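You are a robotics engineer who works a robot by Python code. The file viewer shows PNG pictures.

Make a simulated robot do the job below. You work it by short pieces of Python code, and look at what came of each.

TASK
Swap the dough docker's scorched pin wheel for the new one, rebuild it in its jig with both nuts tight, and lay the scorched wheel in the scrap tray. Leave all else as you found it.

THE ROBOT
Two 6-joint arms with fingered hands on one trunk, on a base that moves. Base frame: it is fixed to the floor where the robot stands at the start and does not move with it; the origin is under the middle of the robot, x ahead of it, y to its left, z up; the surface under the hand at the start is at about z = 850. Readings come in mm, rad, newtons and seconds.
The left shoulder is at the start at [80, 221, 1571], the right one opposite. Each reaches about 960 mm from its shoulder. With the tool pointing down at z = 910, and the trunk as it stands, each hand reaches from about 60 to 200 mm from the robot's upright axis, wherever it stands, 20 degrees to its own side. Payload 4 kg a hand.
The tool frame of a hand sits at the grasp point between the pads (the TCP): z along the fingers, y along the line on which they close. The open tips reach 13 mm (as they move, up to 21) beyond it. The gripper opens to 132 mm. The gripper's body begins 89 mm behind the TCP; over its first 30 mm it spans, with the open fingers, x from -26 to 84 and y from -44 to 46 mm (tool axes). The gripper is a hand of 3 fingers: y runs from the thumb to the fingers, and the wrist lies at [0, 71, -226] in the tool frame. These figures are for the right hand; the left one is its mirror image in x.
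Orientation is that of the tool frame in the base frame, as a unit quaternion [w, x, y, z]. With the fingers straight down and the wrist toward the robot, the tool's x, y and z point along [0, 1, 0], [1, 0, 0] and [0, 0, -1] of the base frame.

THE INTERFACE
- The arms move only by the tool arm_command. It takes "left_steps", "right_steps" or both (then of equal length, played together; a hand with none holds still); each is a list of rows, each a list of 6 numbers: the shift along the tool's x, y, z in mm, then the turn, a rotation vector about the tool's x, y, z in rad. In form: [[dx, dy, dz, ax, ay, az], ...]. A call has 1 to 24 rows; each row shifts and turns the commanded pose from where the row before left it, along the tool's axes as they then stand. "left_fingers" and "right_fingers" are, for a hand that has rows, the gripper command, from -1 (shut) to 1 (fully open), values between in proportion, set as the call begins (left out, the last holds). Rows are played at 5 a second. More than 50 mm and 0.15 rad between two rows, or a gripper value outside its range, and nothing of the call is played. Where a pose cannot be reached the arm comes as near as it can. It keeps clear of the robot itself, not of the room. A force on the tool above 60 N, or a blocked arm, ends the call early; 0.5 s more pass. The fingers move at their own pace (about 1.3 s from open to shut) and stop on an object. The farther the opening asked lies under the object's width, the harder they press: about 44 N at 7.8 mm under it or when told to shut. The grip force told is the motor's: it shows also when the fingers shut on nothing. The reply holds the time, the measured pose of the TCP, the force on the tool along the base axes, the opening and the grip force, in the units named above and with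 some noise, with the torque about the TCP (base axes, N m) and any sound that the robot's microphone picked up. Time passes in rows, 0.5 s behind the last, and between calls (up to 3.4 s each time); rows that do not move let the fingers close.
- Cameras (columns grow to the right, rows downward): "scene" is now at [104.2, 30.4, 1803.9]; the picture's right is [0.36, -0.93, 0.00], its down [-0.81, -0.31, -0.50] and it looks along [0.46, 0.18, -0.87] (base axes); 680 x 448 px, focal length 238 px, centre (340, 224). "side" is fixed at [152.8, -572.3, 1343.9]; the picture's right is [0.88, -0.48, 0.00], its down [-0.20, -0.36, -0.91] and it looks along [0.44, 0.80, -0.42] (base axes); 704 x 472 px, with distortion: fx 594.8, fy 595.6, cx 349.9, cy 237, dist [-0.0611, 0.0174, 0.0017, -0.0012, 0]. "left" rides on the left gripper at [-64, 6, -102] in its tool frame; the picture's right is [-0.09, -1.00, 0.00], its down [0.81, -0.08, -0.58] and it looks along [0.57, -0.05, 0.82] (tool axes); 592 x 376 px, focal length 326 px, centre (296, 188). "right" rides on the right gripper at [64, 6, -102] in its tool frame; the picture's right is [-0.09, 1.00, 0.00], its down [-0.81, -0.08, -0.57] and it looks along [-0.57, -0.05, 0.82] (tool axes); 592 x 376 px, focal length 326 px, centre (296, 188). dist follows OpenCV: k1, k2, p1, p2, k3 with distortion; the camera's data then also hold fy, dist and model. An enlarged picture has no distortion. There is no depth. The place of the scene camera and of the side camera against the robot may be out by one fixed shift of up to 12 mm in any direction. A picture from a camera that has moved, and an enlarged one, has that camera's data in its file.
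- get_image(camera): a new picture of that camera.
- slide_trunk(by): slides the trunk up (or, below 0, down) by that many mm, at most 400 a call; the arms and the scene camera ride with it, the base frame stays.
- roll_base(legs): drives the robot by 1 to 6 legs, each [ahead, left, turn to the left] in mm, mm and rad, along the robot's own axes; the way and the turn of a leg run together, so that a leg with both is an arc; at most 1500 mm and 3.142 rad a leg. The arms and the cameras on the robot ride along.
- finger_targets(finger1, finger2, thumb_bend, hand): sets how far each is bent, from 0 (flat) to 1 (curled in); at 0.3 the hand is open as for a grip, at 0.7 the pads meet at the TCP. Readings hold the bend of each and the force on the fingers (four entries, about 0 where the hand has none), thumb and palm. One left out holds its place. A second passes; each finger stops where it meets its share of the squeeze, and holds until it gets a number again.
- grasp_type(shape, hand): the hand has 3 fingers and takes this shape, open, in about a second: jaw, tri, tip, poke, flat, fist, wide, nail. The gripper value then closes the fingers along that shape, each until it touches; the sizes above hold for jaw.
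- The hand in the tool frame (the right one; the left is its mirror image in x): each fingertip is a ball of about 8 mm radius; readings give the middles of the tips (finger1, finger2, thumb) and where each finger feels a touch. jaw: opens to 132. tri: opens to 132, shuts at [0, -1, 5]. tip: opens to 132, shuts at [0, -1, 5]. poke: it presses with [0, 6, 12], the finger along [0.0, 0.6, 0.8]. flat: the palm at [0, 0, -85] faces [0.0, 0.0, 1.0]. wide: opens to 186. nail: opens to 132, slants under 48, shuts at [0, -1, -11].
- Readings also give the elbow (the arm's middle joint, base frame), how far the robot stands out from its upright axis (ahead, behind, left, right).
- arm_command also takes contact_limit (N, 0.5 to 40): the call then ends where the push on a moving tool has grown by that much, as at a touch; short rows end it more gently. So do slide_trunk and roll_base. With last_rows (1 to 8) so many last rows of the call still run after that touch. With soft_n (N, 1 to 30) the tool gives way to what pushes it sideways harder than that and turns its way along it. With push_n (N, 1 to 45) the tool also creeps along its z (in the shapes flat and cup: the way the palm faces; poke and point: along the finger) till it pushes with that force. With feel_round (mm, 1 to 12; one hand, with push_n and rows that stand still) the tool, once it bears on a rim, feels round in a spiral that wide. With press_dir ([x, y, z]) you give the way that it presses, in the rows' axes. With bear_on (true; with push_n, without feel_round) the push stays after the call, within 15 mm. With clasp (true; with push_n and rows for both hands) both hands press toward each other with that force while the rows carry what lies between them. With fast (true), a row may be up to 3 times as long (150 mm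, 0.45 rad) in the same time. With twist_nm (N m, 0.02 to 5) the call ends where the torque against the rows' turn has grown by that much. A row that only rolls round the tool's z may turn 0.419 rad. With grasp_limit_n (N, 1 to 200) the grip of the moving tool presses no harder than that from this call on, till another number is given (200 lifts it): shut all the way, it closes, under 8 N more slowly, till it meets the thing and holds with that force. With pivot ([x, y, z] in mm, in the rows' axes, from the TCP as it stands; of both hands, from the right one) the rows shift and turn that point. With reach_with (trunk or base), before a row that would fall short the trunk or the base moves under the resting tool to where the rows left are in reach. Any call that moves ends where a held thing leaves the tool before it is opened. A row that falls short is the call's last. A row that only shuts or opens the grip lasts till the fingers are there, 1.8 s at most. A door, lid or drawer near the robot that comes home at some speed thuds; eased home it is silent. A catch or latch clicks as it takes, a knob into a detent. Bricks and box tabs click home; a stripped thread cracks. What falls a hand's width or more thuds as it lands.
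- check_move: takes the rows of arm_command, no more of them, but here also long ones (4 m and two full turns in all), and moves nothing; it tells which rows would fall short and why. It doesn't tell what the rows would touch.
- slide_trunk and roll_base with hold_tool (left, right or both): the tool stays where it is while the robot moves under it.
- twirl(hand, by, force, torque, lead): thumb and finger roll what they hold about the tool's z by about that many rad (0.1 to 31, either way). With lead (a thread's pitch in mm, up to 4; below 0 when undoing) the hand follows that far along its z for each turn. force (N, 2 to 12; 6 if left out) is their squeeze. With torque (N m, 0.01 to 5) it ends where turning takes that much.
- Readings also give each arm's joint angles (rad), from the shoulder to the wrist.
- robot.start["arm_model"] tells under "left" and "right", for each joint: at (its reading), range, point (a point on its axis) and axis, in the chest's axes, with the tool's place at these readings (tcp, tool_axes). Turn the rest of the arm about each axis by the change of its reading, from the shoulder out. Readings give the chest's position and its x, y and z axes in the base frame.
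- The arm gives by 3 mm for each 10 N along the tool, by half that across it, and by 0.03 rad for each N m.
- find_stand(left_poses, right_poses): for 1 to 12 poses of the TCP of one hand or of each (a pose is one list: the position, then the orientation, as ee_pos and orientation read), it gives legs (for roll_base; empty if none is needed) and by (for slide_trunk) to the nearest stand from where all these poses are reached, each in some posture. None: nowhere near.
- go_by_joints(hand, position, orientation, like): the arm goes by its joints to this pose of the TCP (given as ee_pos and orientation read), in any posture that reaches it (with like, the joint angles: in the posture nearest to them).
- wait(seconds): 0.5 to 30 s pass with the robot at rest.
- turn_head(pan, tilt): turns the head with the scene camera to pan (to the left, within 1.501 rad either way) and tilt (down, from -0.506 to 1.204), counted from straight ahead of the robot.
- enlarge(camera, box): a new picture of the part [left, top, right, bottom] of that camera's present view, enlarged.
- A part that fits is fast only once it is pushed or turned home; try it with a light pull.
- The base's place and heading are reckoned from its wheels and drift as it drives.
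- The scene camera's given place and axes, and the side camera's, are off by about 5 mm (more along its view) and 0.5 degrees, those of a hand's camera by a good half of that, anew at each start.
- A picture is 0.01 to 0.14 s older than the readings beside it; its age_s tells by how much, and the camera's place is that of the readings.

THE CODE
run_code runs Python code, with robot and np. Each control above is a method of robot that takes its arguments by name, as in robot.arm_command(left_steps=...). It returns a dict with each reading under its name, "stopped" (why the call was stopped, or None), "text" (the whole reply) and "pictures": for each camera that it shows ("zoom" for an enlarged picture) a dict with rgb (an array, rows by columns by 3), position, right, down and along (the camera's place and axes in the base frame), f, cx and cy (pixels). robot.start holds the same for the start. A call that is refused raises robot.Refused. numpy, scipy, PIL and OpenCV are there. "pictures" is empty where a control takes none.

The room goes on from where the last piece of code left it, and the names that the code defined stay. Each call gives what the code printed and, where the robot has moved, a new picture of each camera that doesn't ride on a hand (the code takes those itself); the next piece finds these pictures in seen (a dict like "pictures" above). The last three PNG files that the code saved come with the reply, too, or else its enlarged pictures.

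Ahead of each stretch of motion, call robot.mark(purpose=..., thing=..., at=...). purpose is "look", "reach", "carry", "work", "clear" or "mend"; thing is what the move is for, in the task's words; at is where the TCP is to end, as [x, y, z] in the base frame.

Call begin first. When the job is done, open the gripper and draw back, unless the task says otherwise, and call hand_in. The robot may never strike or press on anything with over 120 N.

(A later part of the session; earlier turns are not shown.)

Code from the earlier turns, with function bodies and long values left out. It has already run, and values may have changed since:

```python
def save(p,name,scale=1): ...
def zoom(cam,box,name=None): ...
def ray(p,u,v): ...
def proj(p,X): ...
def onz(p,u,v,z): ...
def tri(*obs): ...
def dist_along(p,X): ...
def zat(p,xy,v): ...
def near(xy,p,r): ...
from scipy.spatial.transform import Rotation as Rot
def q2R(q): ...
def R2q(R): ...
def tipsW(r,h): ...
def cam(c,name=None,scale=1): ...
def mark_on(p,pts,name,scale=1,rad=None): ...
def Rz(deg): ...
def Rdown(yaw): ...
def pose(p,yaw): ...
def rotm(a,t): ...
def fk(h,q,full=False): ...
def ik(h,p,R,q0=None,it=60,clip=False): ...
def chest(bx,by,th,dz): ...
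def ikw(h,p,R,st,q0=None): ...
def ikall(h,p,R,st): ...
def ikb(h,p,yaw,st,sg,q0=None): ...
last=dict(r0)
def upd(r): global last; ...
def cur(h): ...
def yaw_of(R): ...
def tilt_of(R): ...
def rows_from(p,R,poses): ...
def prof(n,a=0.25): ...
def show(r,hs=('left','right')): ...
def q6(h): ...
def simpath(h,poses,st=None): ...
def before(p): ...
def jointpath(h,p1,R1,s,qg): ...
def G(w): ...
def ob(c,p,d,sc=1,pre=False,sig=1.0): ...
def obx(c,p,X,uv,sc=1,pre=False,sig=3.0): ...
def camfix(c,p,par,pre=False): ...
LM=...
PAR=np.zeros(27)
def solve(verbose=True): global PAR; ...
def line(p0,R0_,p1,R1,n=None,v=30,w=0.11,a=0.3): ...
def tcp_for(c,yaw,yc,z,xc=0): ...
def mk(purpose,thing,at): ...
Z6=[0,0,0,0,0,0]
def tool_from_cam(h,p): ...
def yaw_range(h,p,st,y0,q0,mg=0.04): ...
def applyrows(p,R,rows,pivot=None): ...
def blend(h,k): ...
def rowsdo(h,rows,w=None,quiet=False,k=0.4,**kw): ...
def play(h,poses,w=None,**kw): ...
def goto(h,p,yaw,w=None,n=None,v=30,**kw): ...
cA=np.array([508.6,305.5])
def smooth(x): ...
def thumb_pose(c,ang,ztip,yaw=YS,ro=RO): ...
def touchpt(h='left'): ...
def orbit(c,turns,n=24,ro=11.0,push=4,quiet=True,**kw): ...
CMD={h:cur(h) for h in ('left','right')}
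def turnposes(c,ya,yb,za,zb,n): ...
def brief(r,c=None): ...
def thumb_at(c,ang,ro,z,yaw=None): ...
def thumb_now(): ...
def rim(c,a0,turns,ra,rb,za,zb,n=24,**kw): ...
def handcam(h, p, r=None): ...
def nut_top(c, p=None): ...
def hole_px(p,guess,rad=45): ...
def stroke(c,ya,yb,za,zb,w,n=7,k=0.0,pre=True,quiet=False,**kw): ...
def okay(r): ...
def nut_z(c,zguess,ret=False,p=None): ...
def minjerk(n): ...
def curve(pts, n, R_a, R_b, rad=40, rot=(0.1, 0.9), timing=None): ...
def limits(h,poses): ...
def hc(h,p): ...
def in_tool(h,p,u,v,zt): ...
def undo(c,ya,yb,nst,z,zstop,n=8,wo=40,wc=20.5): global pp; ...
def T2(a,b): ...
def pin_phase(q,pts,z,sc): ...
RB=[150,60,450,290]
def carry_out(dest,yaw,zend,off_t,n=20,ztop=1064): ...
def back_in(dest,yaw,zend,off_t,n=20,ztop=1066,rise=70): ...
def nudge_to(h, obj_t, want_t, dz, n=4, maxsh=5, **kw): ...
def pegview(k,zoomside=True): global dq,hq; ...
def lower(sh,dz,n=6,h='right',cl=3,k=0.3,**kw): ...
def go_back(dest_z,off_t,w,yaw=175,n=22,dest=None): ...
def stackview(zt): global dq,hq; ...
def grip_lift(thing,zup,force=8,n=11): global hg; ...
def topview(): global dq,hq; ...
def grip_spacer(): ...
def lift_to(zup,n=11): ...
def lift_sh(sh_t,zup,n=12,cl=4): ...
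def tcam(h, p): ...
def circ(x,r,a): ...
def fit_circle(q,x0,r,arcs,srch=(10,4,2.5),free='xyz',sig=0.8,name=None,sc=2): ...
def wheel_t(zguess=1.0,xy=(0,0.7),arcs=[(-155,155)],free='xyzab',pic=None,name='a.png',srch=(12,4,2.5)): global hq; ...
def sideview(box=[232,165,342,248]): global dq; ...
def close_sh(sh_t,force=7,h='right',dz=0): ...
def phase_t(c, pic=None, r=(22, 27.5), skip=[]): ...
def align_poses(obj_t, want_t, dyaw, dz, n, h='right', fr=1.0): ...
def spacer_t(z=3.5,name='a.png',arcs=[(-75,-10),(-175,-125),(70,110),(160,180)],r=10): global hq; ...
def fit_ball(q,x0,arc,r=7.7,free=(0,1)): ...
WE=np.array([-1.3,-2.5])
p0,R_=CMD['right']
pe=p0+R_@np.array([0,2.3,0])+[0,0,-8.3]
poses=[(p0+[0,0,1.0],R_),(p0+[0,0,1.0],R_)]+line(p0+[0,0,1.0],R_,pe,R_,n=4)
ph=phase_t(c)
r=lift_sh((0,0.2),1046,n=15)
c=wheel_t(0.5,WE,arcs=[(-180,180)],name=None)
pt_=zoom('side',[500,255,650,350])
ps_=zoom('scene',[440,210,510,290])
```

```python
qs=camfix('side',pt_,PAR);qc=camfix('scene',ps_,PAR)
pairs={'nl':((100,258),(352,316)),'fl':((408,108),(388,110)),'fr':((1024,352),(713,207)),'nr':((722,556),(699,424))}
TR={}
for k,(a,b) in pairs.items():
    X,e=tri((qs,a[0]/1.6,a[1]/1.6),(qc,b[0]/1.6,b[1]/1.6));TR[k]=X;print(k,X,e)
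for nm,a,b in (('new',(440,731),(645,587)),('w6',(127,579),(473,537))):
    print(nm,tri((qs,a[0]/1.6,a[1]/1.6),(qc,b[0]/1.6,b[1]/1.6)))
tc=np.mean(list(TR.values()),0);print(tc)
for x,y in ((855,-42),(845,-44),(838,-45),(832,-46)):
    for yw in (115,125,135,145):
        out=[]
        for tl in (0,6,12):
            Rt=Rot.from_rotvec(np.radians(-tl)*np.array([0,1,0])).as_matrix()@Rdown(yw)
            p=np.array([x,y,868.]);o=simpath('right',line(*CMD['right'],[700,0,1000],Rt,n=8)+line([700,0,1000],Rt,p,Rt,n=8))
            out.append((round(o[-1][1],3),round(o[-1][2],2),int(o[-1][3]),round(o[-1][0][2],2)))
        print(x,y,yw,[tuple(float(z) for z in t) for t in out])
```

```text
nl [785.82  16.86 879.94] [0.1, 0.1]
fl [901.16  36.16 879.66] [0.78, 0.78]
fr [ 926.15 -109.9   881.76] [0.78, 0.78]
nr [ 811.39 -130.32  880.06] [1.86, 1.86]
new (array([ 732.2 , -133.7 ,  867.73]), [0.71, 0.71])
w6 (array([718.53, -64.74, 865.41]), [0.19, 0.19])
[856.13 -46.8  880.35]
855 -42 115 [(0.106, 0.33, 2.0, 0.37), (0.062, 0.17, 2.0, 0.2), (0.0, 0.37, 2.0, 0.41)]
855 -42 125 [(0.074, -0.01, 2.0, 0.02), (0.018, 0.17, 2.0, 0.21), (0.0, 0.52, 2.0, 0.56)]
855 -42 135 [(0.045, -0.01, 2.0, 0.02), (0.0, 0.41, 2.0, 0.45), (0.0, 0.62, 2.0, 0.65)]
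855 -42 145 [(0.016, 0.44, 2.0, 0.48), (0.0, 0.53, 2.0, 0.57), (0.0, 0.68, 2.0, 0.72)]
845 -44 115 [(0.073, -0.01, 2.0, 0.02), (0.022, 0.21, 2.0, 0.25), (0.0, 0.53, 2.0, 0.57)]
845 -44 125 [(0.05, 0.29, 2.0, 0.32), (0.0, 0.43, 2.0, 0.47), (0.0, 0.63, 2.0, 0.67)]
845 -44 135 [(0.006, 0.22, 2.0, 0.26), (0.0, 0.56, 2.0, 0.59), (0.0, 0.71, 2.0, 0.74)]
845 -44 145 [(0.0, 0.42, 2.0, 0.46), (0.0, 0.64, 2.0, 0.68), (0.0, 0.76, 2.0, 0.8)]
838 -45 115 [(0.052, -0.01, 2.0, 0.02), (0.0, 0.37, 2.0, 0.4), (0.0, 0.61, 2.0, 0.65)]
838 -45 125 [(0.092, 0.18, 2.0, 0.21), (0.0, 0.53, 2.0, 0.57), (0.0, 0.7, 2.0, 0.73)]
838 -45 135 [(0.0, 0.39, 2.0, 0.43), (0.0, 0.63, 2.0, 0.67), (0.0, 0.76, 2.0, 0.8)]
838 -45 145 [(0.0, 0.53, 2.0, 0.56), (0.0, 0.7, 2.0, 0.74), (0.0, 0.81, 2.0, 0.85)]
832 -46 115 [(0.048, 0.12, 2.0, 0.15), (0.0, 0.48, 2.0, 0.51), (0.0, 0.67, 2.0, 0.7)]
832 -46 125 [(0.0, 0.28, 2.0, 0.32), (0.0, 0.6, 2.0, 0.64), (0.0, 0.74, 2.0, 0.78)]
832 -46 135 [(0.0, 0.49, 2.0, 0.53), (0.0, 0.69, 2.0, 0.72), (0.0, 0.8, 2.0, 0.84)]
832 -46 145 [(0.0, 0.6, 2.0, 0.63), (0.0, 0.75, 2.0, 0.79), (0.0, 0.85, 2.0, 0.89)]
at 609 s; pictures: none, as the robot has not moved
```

```python
tgt=np.array([853,-50.])
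for yw in (120,125,130):
    for z in (868,890,905,920,940):
        p=np.r_[tgt,z];o=simpath('right',line(*CMD['right'],[700,0,1000],Rdown(yw),n=8)+line([700,0,1000],Rdown(yw),p,Rdown(yw),n=8))
        print(yw,z,round(o[-1][1],3),round(o[-1][2],2),o[-1][0])
poses=[(np.array([700,0,1000.]),Rdown(125)),(np.r_[tgt,920],Rdown(125)),(np.r_[tgt,868],Rdown(125))]
print(robot.check_move(right_steps=[[float(x) for x in r_] for r_ in rows_from(*CMD['right'],poses)])['text'])
```

```text
120 868 0.081 -0.01 [ 0.1   0.94  0.02 -0.85 -0.83 -1.48]
120 890 0.041 0.29 [ 0.1   0.83  0.32 -0.77 -0.96 -1.62]
120 905 0.0 0.26 [ 0.1   0.86  0.29 -0.78 -0.97 -1.62]
120 920 0.0 0.49 [ 0.1   0.76  0.52 -0.72 -1.07 -1.73]
120 940 0.0 0.64 [ 0.1   0.72  0.67 -0.69 -1.15 -1.8 ]
125 868 0.066 -0.01 [ 0.1   0.94  0.02 -0.86 -0.77 -1.54]
125 890 0.013 -0.01 [ 0.1   0.97  0.02 -0.87 -0.79 -1.54]
125 905 0.0 0.42 [ 0.1   0.78  0.45 -0.74 -0.97 -1.76]
125 920 0.0 0.56 [ 0.1   0.73  0.6  -0.7  -1.04 -1.83]
125 940 0.0 0.69 [ 0.1   0.69  0.73 -0.67 -1.11 -1.9 ]
130 868 0.059 0.29 [ 0.11  0.79  0.32 -0.76 -0.82 -1.76]
130 890 0.0 0.29 [ 0.11  0.82  0.32 -0.77 -0.85 -1.76]
130 905 0.0 0.5 [ 0.11  0.73  0.54 -0.7  -0.94 -1.87]
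130 920 0.0 0.62 [ 0.11  0.69  0.65 -0.67 -1.   -1.93]
130 940 0.0 0.74 [ 0.11  0.66  0.77 -0.64 -1.07 -1.99]
right hand would fall short: row 3 (row 3: the arm is stretched; short by 22.0 mm and 0.0 rad; the last pose is in reach with the trunk moved by -150.0 mm; with reach_with the robot looks for a place from which the rows are in reach)
right fingertips at the last pose, as now bent (base frame): [[825.0, -32.0, 863.0], [845.0, -19.0, 863.0], [871.0, -78.0, 864.0]]
at 611 s; pictures: scene, side
```

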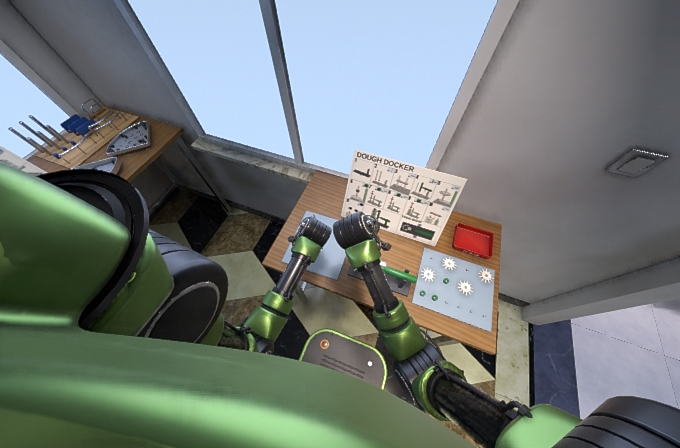

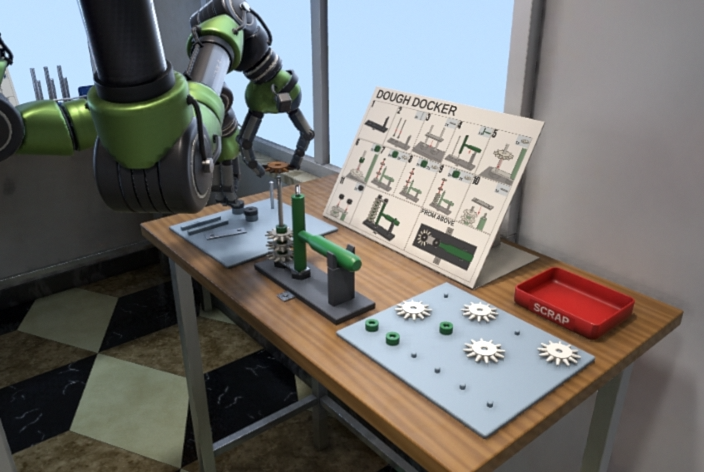

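```python
pa=zoom('side',[500,90,590,150]);pb=zoom('scene',[440,160,500,200])
S=cam('side');C=cam('scene')
print('sheet top corner',tri((camfix('side',S,PAR),544,120),(camfix('scene',C,PAR),466,179)))
p0,R_=CMD['right'];pe=np.array([853.5,-50,915.])
poses=curve([p0,np.r_[p0[:2],1064],[590,185,1066],[700,10,1030],[853.5,-50,985],pe],23,R_,Rdown(125),rad=[(18,40),(60,90),(90,80),(70,55)],rot=(0.15,0.85))
poses+=[poses[-1]]
lim=limits('right',poses);print(lim);print(np.round([p for p,_ in poses]))
assert lim[0]<50 and lim[2]>0.1 and lim[3]<0.005
r=play('right',poses,k=0.3)
hq=cam('right');save(hq,'a.png',2)
dq=zoom('side',[490,215,650,350]);save(dq,'b.png',1.5)
```

```text
sheet top corner (array([ 901.72,  109.05, 1116.04]), [0.76, 0.76])
(np.float64(42.8), np.float64(0.092), np.float64(0.34), np.float64(0.0001))
[[ 507.  306. 1048.]
 [ 508.  305. 1053.]
 [ 513.  297. 1060.]
 [ 522.  285. 1064.]
 [ 534.  267. 1065.]
 [ 549.  245. 1065.]
 [ 566.  219. 1065.]
 [ 586.  190. 1063.]
 [ 607.  158. 1059.]
 [ 628.  124. 1053.]
 [ 650.   89. 1046.]
 [ 675.   54. 1038.]
 [ 703.   24. 1030.]
 [ 735.    1. 1020.]
 [ 768.  -16. 1010.]
 [ 799.  -29. 1001.]
 [ 825.  -39.  987.]
 [ 843.  -46.  969.]
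 [ 851.  -49.  950.]
 [ 853.  -50.  934.]
 [ 854.  -50.  923.]
 [ 854.  -50.  917.]
 [ 854.  -50.  915.]
 [ 854.  -50.  915.]]
t 619.1 stopped: None
right pos [853.1, -50.4, 915.5] yaw 125.2 tilt [ 0.07 -0.22] F [0.5, -0.5, -0.3] T [0.04, 0.04, 0.01] w 46.5 gf 7.4 jaw
   tips [[12.6, 31.4, 4.5], [-11.9, 30.5, 5.3], [0.1, -32.4, 4.6]] ff [3.6, 3.0, 0.0, 0.0, 9.7, 0.1] q [0.106, 0.709, 0.0, 0.614, -0.696, -1.038, -1.833]
{'right_touch': [[10.0, 26.2, 4.7], [-6.8, 25.6, 5.7], [0.3, -28.9, 5.3]], "right joints allow a turn about the tool's z of": [0.175, -0.873]}
   err [-0.4 -0.4  0.5]
at 620 s; pictures: scene, side, a.png, b.png
```

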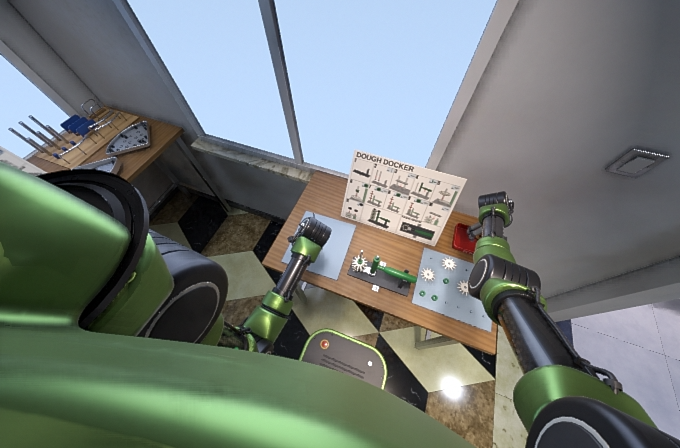

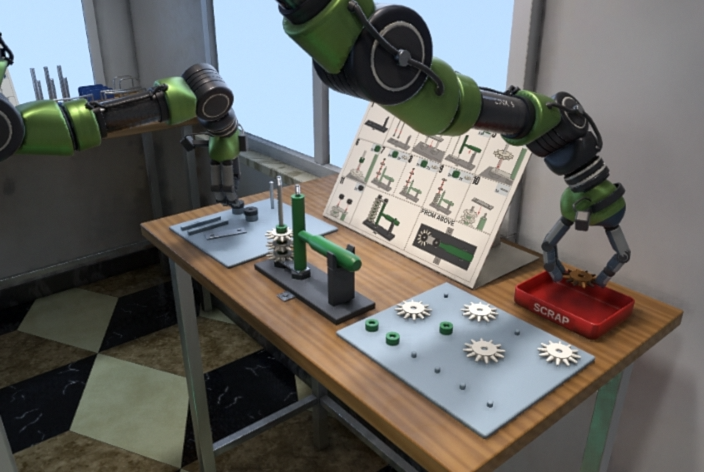

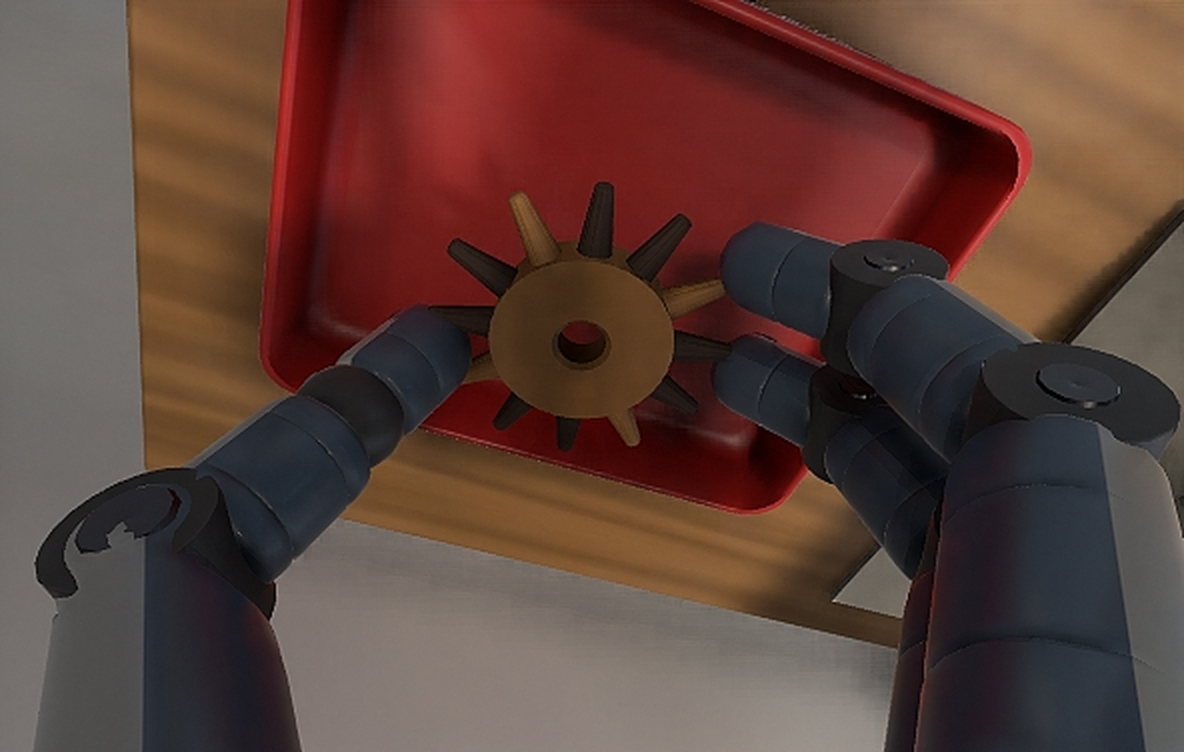

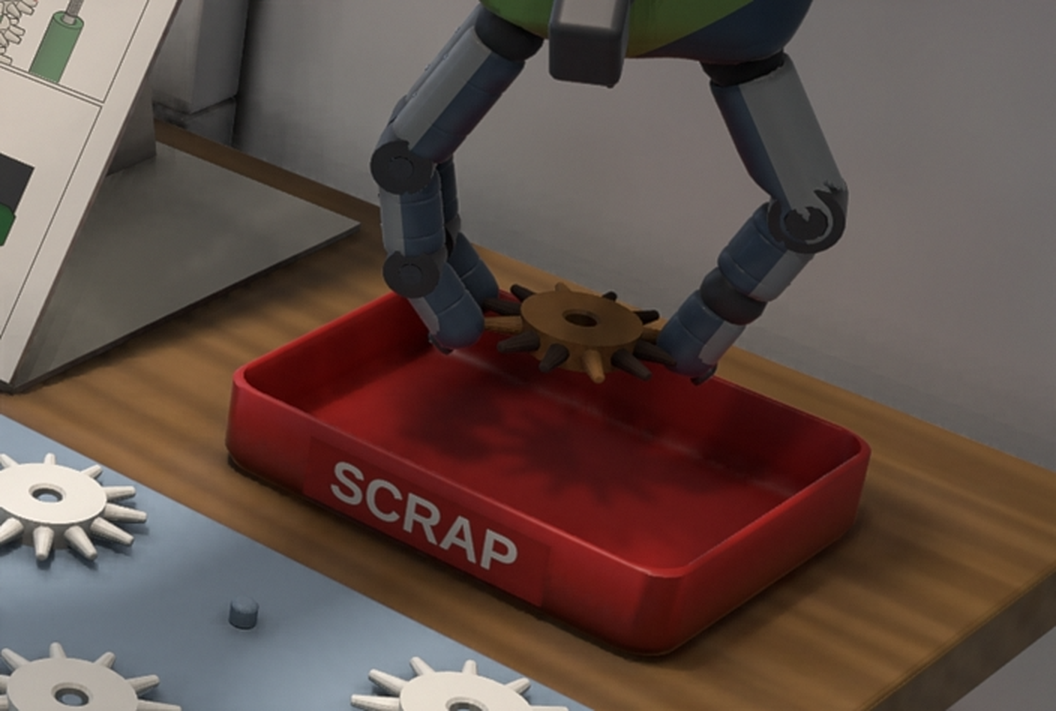

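```python
r=upd(robot.slide_trunk(by=-47,hold_tool='left',contact_limit=4));show(r);print(r['chest position'])
CMD['right']=cur('right');CMD['left']=cur('left')
hq=cam('right');save(hq,'a.png',2)
dq=zoom('side',[490,235,650,350]);save(dq,'b.png',1.5)
```

```text
t 625.0 stopped: None
left pos [477.1, 485.6, 927.8] yaw 231.7 tilt [0.04 0.11] F [-0.6, 0.4, 0.8] T [0.01, -0.01, 0.0] w 0.0 gf 13.9 tip
   tips [[-12.1, 1.0, 3.2], [11.8, -0.2, 3.2], [-0.2, 0.5, -0.1]] ff [0.0, 0.0, 0.1, 0.1, 0.0, 0.0] q [-0.072, -0.222, 0.0, 2.051, -0.494, -1.326, -2.351]
right pos [851.1, -51.7, 869.9] yaw 125.2 tilt [ 0.07 -0.22] F [0.7, 0.9, 0.5] T [-0.02, -0.02, 0.02] w 46.5 gf 7.4 jaw
   tips [[12.6, 31.4, 4.5], [-11.9, 30.5, 5.3], [0.1, -32.4, 4.6]] ff [3.6, 3.0, 0.0, 0.1, 9.8, 0.0] q [0.106, 0.705, 0.0, 0.621, -0.695, -1.04, -1.836]
{'right_touch': [[10.0, 25.2, 4.7], [-6.6, 26.4, 4.2], [0.1, -29.2, 4.6]]}
[102.0, 166.3, 1477.0]
at 625 s; pictures: scene, side, a.png, b.png
```

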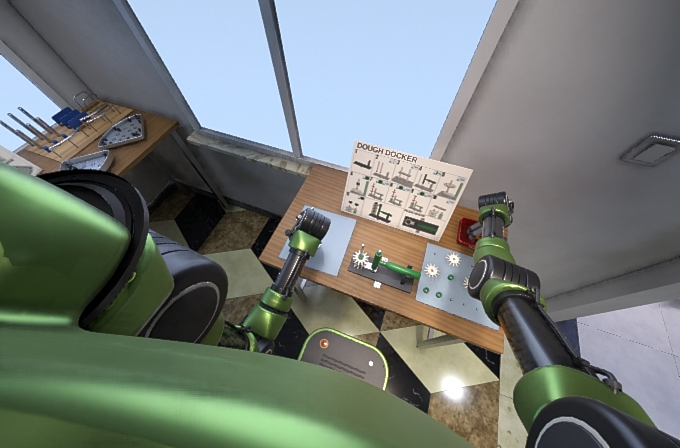

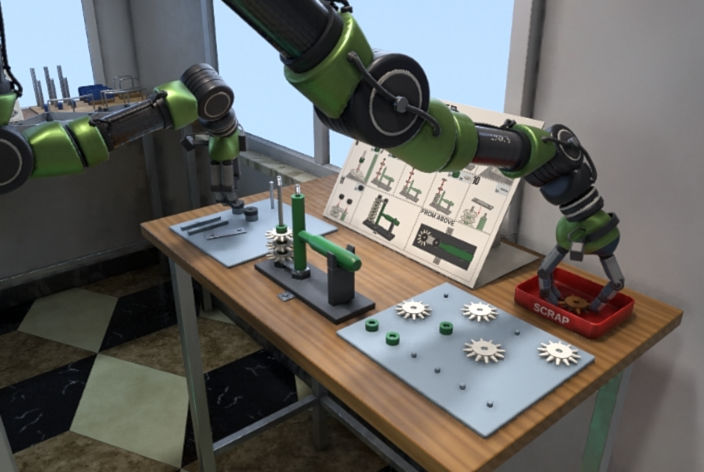

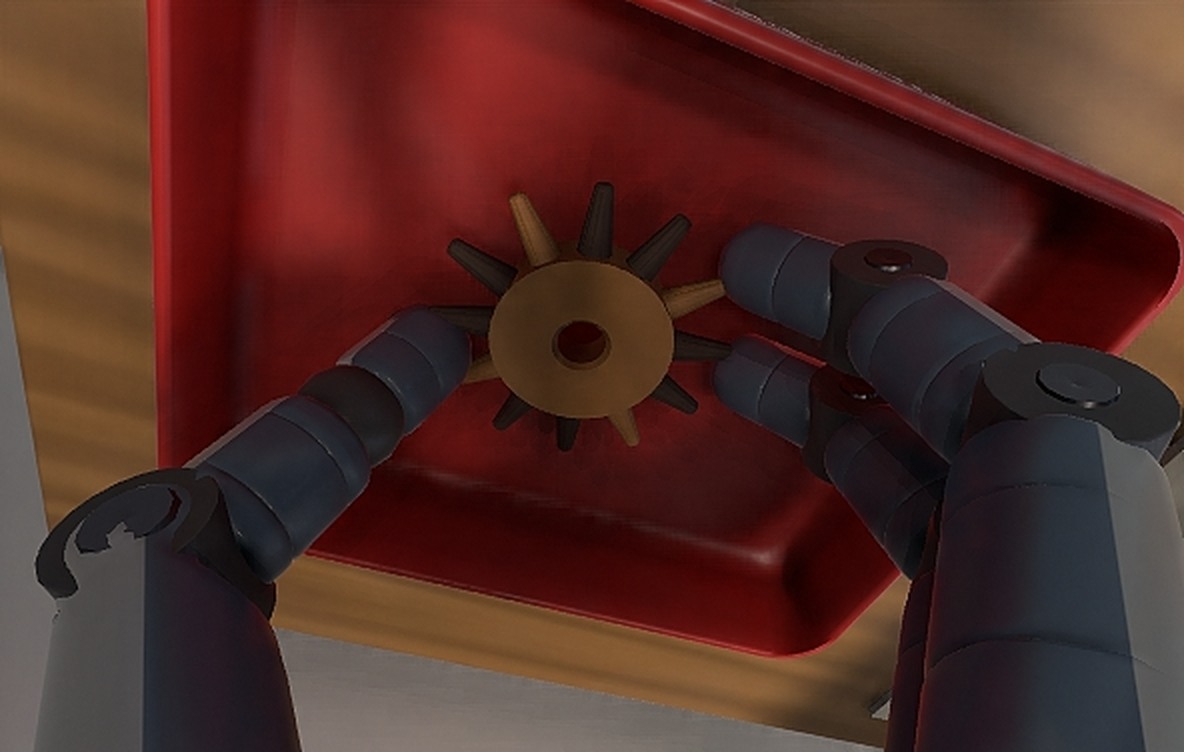

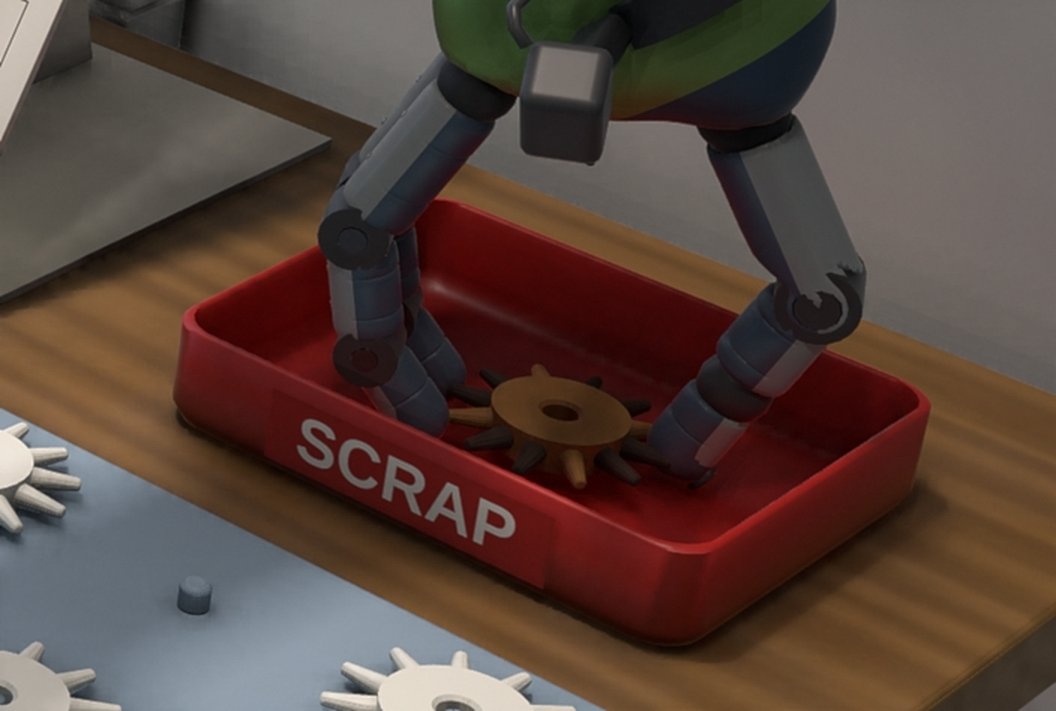

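```python
mk('clear','scorched pin wheel',[852,-51,915])
r=rowsdo('right',[[0,0,1,0,0,0],Z6],w=59,k=0.2)
hq=cam('right');save(hq,'a.png',2)
dq=zoom('side',[490,235,650,350]);save(dq,'b.png',1.5)
```

```text
t 626.4 stopped: None
right pos [852.8, -50.7, 868.3] yaw 125.2 tilt [ 0.07 -0.22] F [0.4, -0.1, 0.1] T [0.06, 0.04, 0.01] w 60.0 gf 0.0 jaw
   tips [[11.9, 38.9, 4.5], [-12.0, 38.5, 4.8], [0.1, -39.2, 3.5]] ff [0.3, 0.5, 0.1, 0.0, 0.0, 0.0] q [0.106, 0.709, 0.0, 0.609, -0.696, -1.035, -1.831]
{'right_touch': [None, [-12.9, 39.0, 13.6], None], "right joints allow a turn about the tool's z of": [0.175, -0.873]}
   err [ 1.7  1.  -0.6]
at 627 s; pictures: scene, side, a.png, b.png
```

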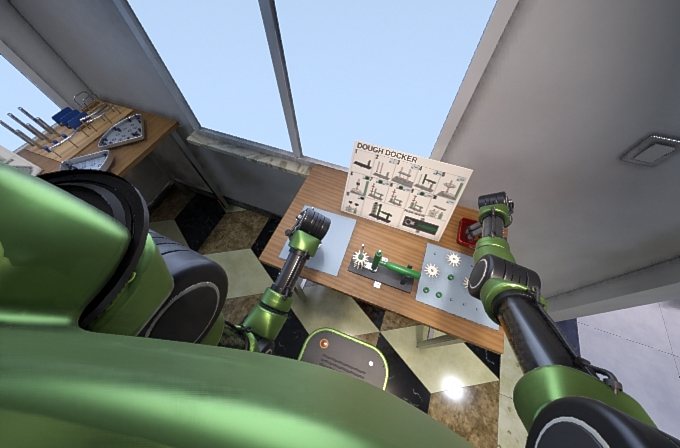

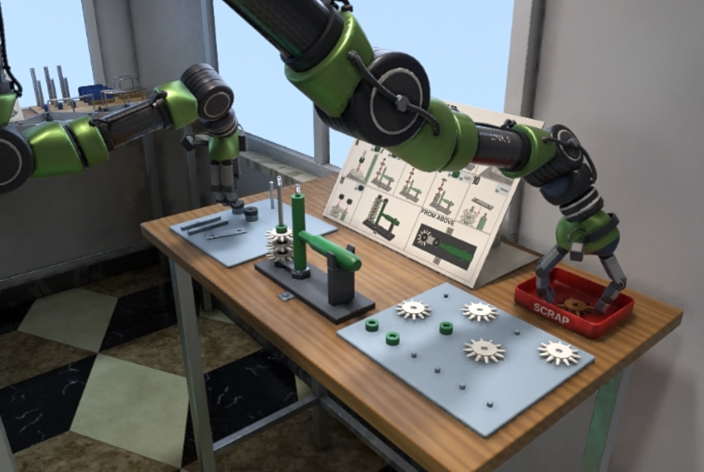

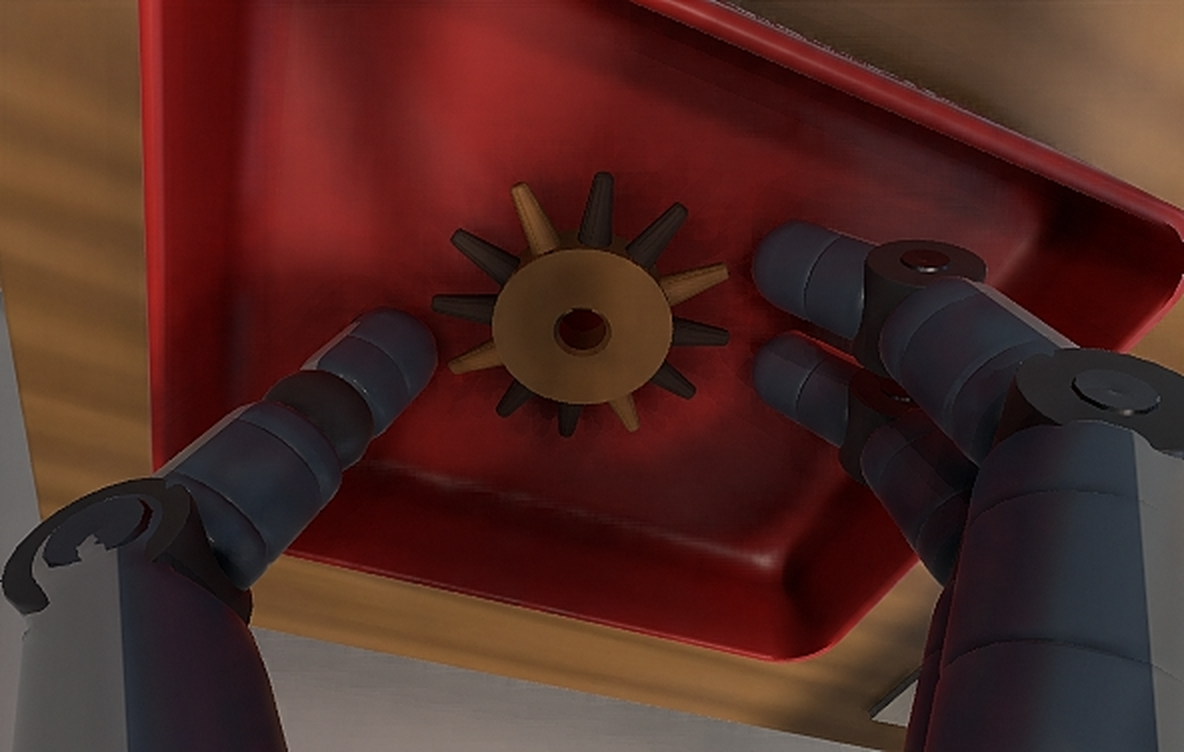

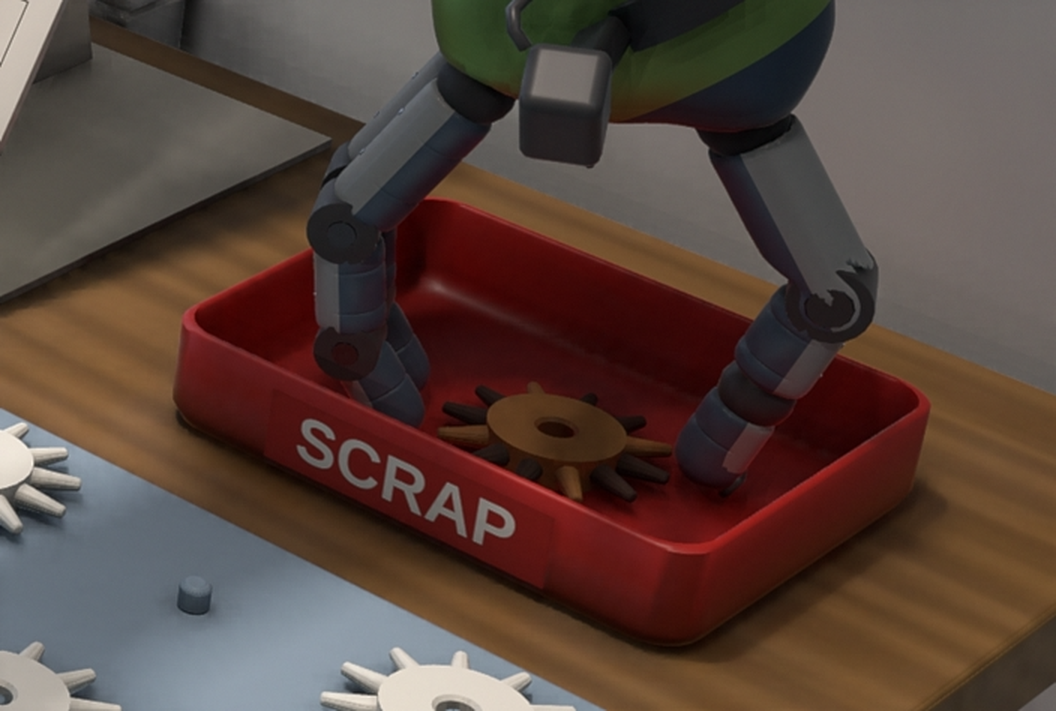

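```python
def ranges(p,dz,yws=range(100,231,5),h='right',q0=None):
    c0,Rc=np.array(last['chest position'])+[0,0,dz],np.array(last['chest axes']).T;ok=[]
    for yw in yws:
        q,e,mar=ik(h,Rc.T@(np.array(p)-c0),Rc.T@Rdown(yw),np.array(q0,float))
        if e<1e-3 and mar.min()>0.12: ok.append(yw)
    return (min(ok),max(ok)) if ok else None
qA=[-0.83,0.13,1.89,-0.61,-1.64,-2.2];qM=[0,0.15,1.35,-0.5,-1.0,-2.2]
for dz in (0,47):
    print(dz,'axle',[ranges([509,306,z],dz,q0=qA) for z in (945,1005,1066)],'new',[ranges([732,-133,z],dz,q0=qM) for z in (872,950)],[(k,ranges(np.r_[LM[k][:2],872],dz,q0=qM)) for k in ('w1','w3','w5','s2')])
pn=zoom('side',[525,330,595,378]);save(pn,'a.png',1.5)
pc=zoom('scene',[470,262,515,300]);save(pc,'b.png',1.5)
```

```text
0 axle [(140, 215), (155, 215), (165, 210)] new [(100, 155), (100, 155)] [('w1', (100, 180)), ('w3', (100, 160)), ('w5', (100, 170)), ('s2', (100, 175))]
47 axle [(130, 215), (145, 215), (155, 215)] new [(100, 160), (100, 155)] [('w1', (100, 180)), ('w3', (100, 165)), ('w5', (100, 175)), ('s2', (100, 175))]
at 629 s; pictures: a.png, b.png
```

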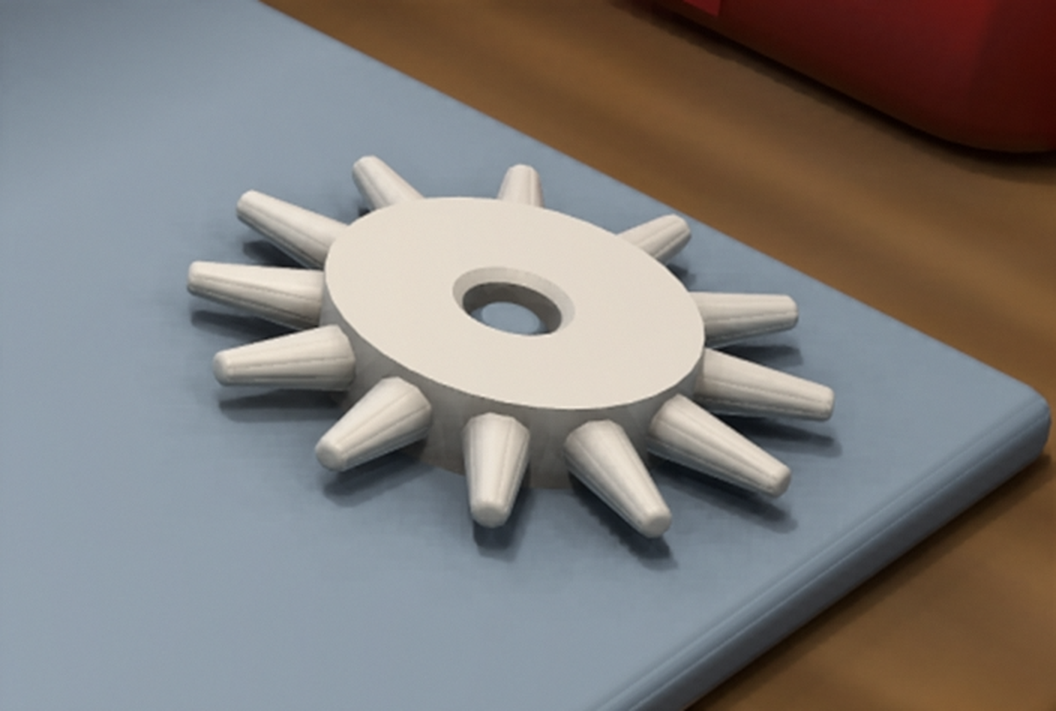

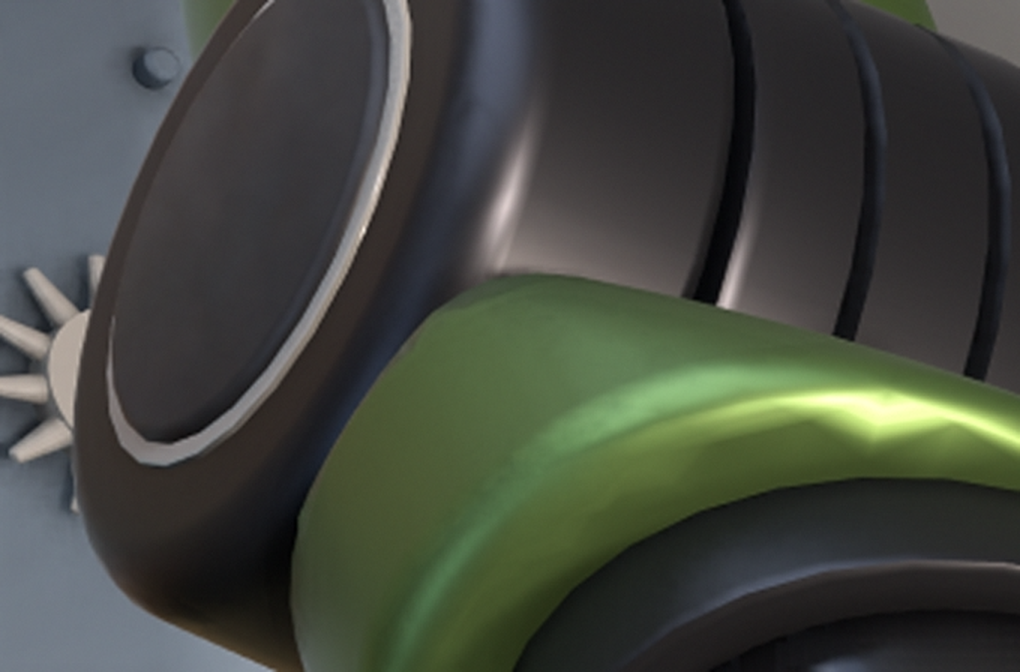

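```python
qs=camfix('side',pn,PAR)
tp=[(191,278),(243,204),(365,165),(522,170),(683,226),(795,312),(829,404),(780,482),(655,522),(489,514),(328,457),(220,369)]
cN,rN,phN=pin_phase(qs,tp,862,1.5);print(cN,rN,phN)
r=upd(robot.slide_trunk(by=47));print(r['chest position'])
CMD['right']=cur('right');CMD['left']=cur('left')
show(r,('right',))
```

```text
[ 734.17 -131.7 ] 29.00699094954217 10.16464898048895
[102.7, 167.3, 1523.6]
t 632.5 stopped: None
right pos [853.1, -51.2, 914.0] yaw 125.2 tilt [-0.04 -0.25] F [0.1, 0.4, -0.5] T [0.04, -0.04, -0.01] w 59.9 gf 0.2 jaw
   tips [[11.9, 38.9, 4.5], [-12.0, 38.5, 4.8], [0.1, -39.2, 3.5]] ff [0.1, 0.1, 0.0, 0.1, 0.0, 0.0] q [0.106, 0.709, 0.0, 0.613, -0.696, -1.037, -1.833]
at 633 s; pictures: scene, side
```

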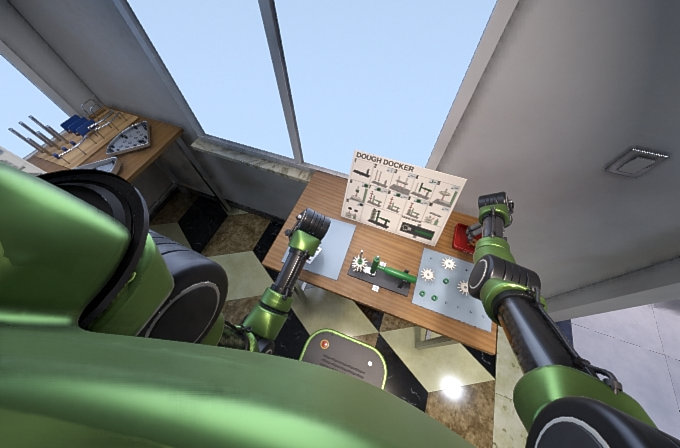

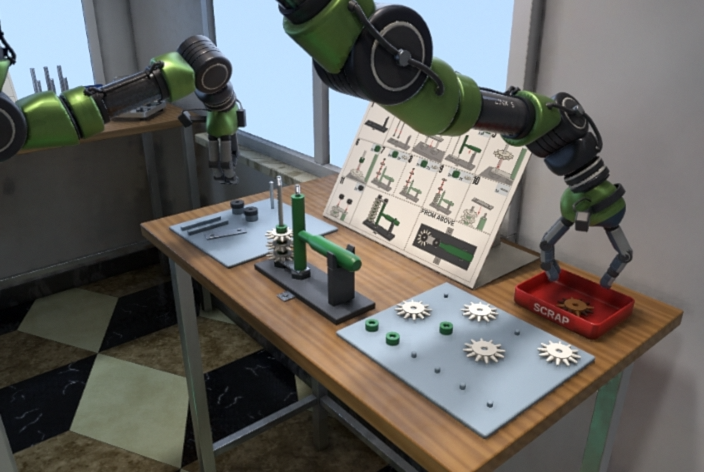

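```python
cN=np.array([733.3,-132.6])
mk('reach','new pin wheel',np.r_[cN,868])
r=upd(robot.grasp_type(shape='nail',hand='right'));show(r,('right',))
p0,R_=CMD['right'];pe=np.r_[cN,890.]
poses=curve([p0,[800,-87,922],np.r_[cN,916],pe],12,R_,Rdown(145.2),rad=[(30,30),(40,22)],rot=(0.0,0.85));poses+=[poses[-1]]
lim=limits('right',poses);print(lim);assert lim[0]<50 and lim[2]>0.1 and lim[3]<0.005
r=play('right',poses,w=48,k=0.3)
def newview(box=[515,300,605,378]):
    global hq,dq
    hq=zoom('right',RB);save(hq,'a.png',2)
    dq=zoom('side',box);save(dq,'b.png',1.6)
newview()
```

```text
t 633.5 stopped: None
right pos [853.0, -50.8, 913.9] yaw 125.2 tilt [ 0.07 -0.22] F [0.1, 0.3, -0.1] T [-0.04, 0.0, -0.04] w 131.1 gf 0.0 nail
   tips [[11.8, 73.1, 5.8], [-12.5, 73.0, 4.6], [0.5, -72.8, 4.3]] ff [0.1, 0.0, 0.0, 0.1, 0.0, 0.0] q [0.106, 0.709, 0.0, 0.609, -0.698, -1.035, -1.829]
(np.float64(22.4), np.float64(0.057), np.float64(0.47), np.float64(0.0001))
t 636.8 stopped: None
right pos [732.4, -132.5, 890.7] yaw 144.9 tilt [0. 0.] F [0.1, 0.4, -0.1] T [0.03, -0.01, 0.01] w 47.6 gf 0.0 nail
   tips [[12.5, 31.3, -10.3], [-12.1, 30.7, -10.9], [-0.4, -32.9, -12.8]] ff [0.0, 0.0, 0.0, 0.0, 0.0, 0.0] q [0.298, 0.22, 0.0, 1.319, -0.387, -0.939, -2.513]
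{"right joints allow a turn about the tool's z of": [5.76, -0.349]}
   err [-0.9  0.1  0.7]
at 637 s; pictures: scene, side, a.png, b.png
```

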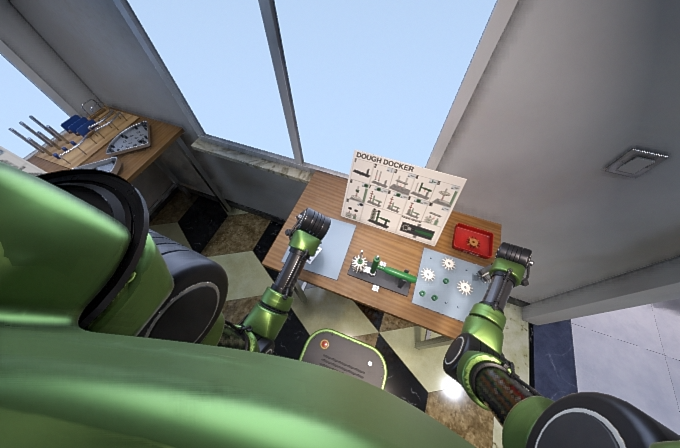

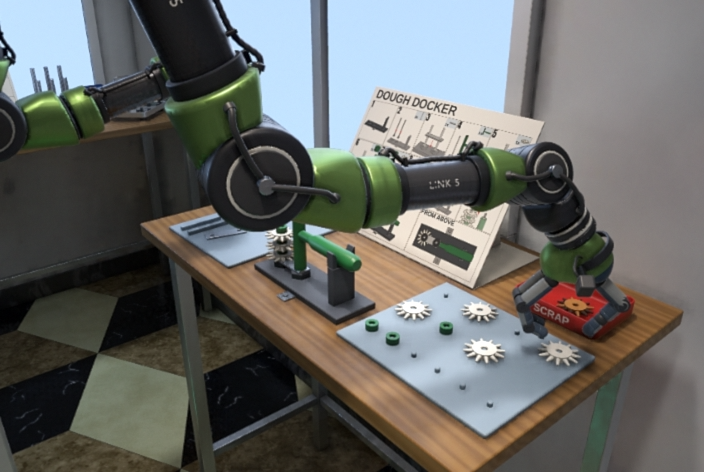

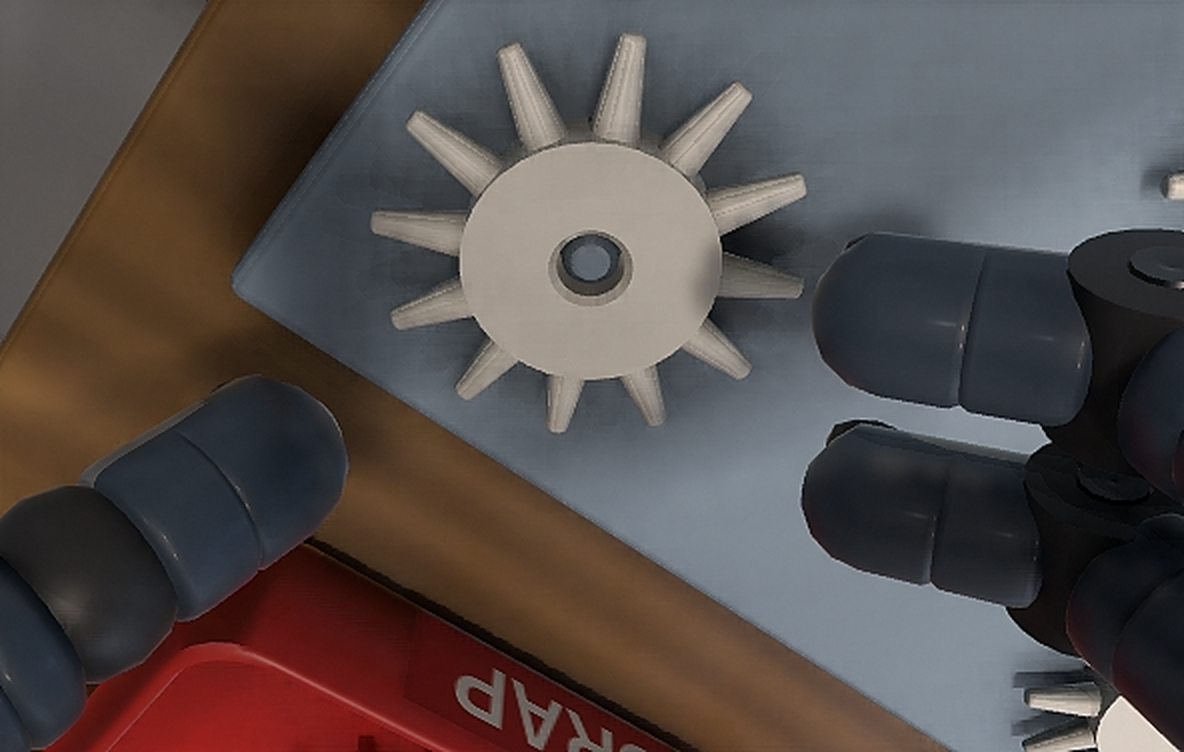

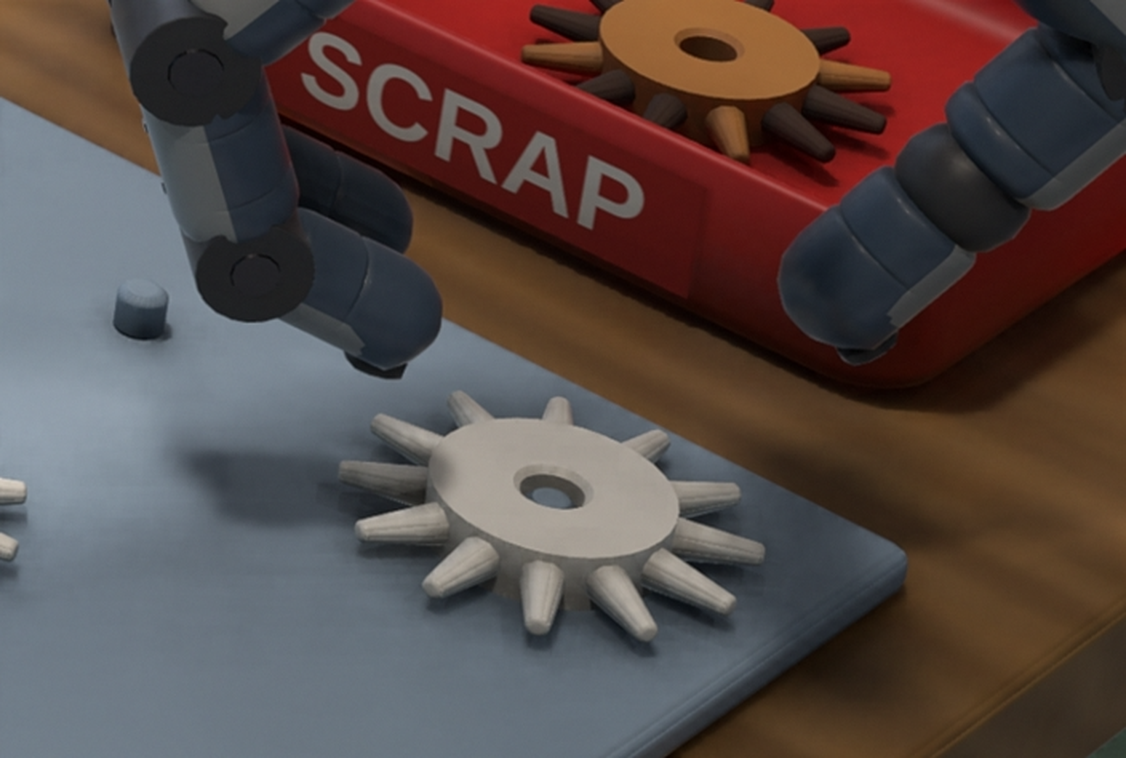

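```python
c=wheel_t(24,(-1,0),arcs=[(-180,180)],pic=hq,name=None);print(phase_t(c))
z1=zoom('side',[528,316,558,342]);save(z1,'a.png',1.2)
z2=zoom('side',[572,312,602,340]);save(z2,'b.png',1.2)
z3=zoom('right',[340,110,450,250]);save(z3,'c.png',1.6)
print(z1['rgb'].shape,z2['rgb'].shape,z3['rgb'].shape)
```

```text
hub top (tool) [-0.45  0.49 24.34] | with tilt [-0.49  0.49 24.42] [-0.06 -0.14] res 0.10 0.10
(np.float64(14.5), np.float32(3.79))
(474, 704, 3) (474, 704, 3) (376, 592, 3)
at 640 s; pictures: a.png, b.png, c.png
```

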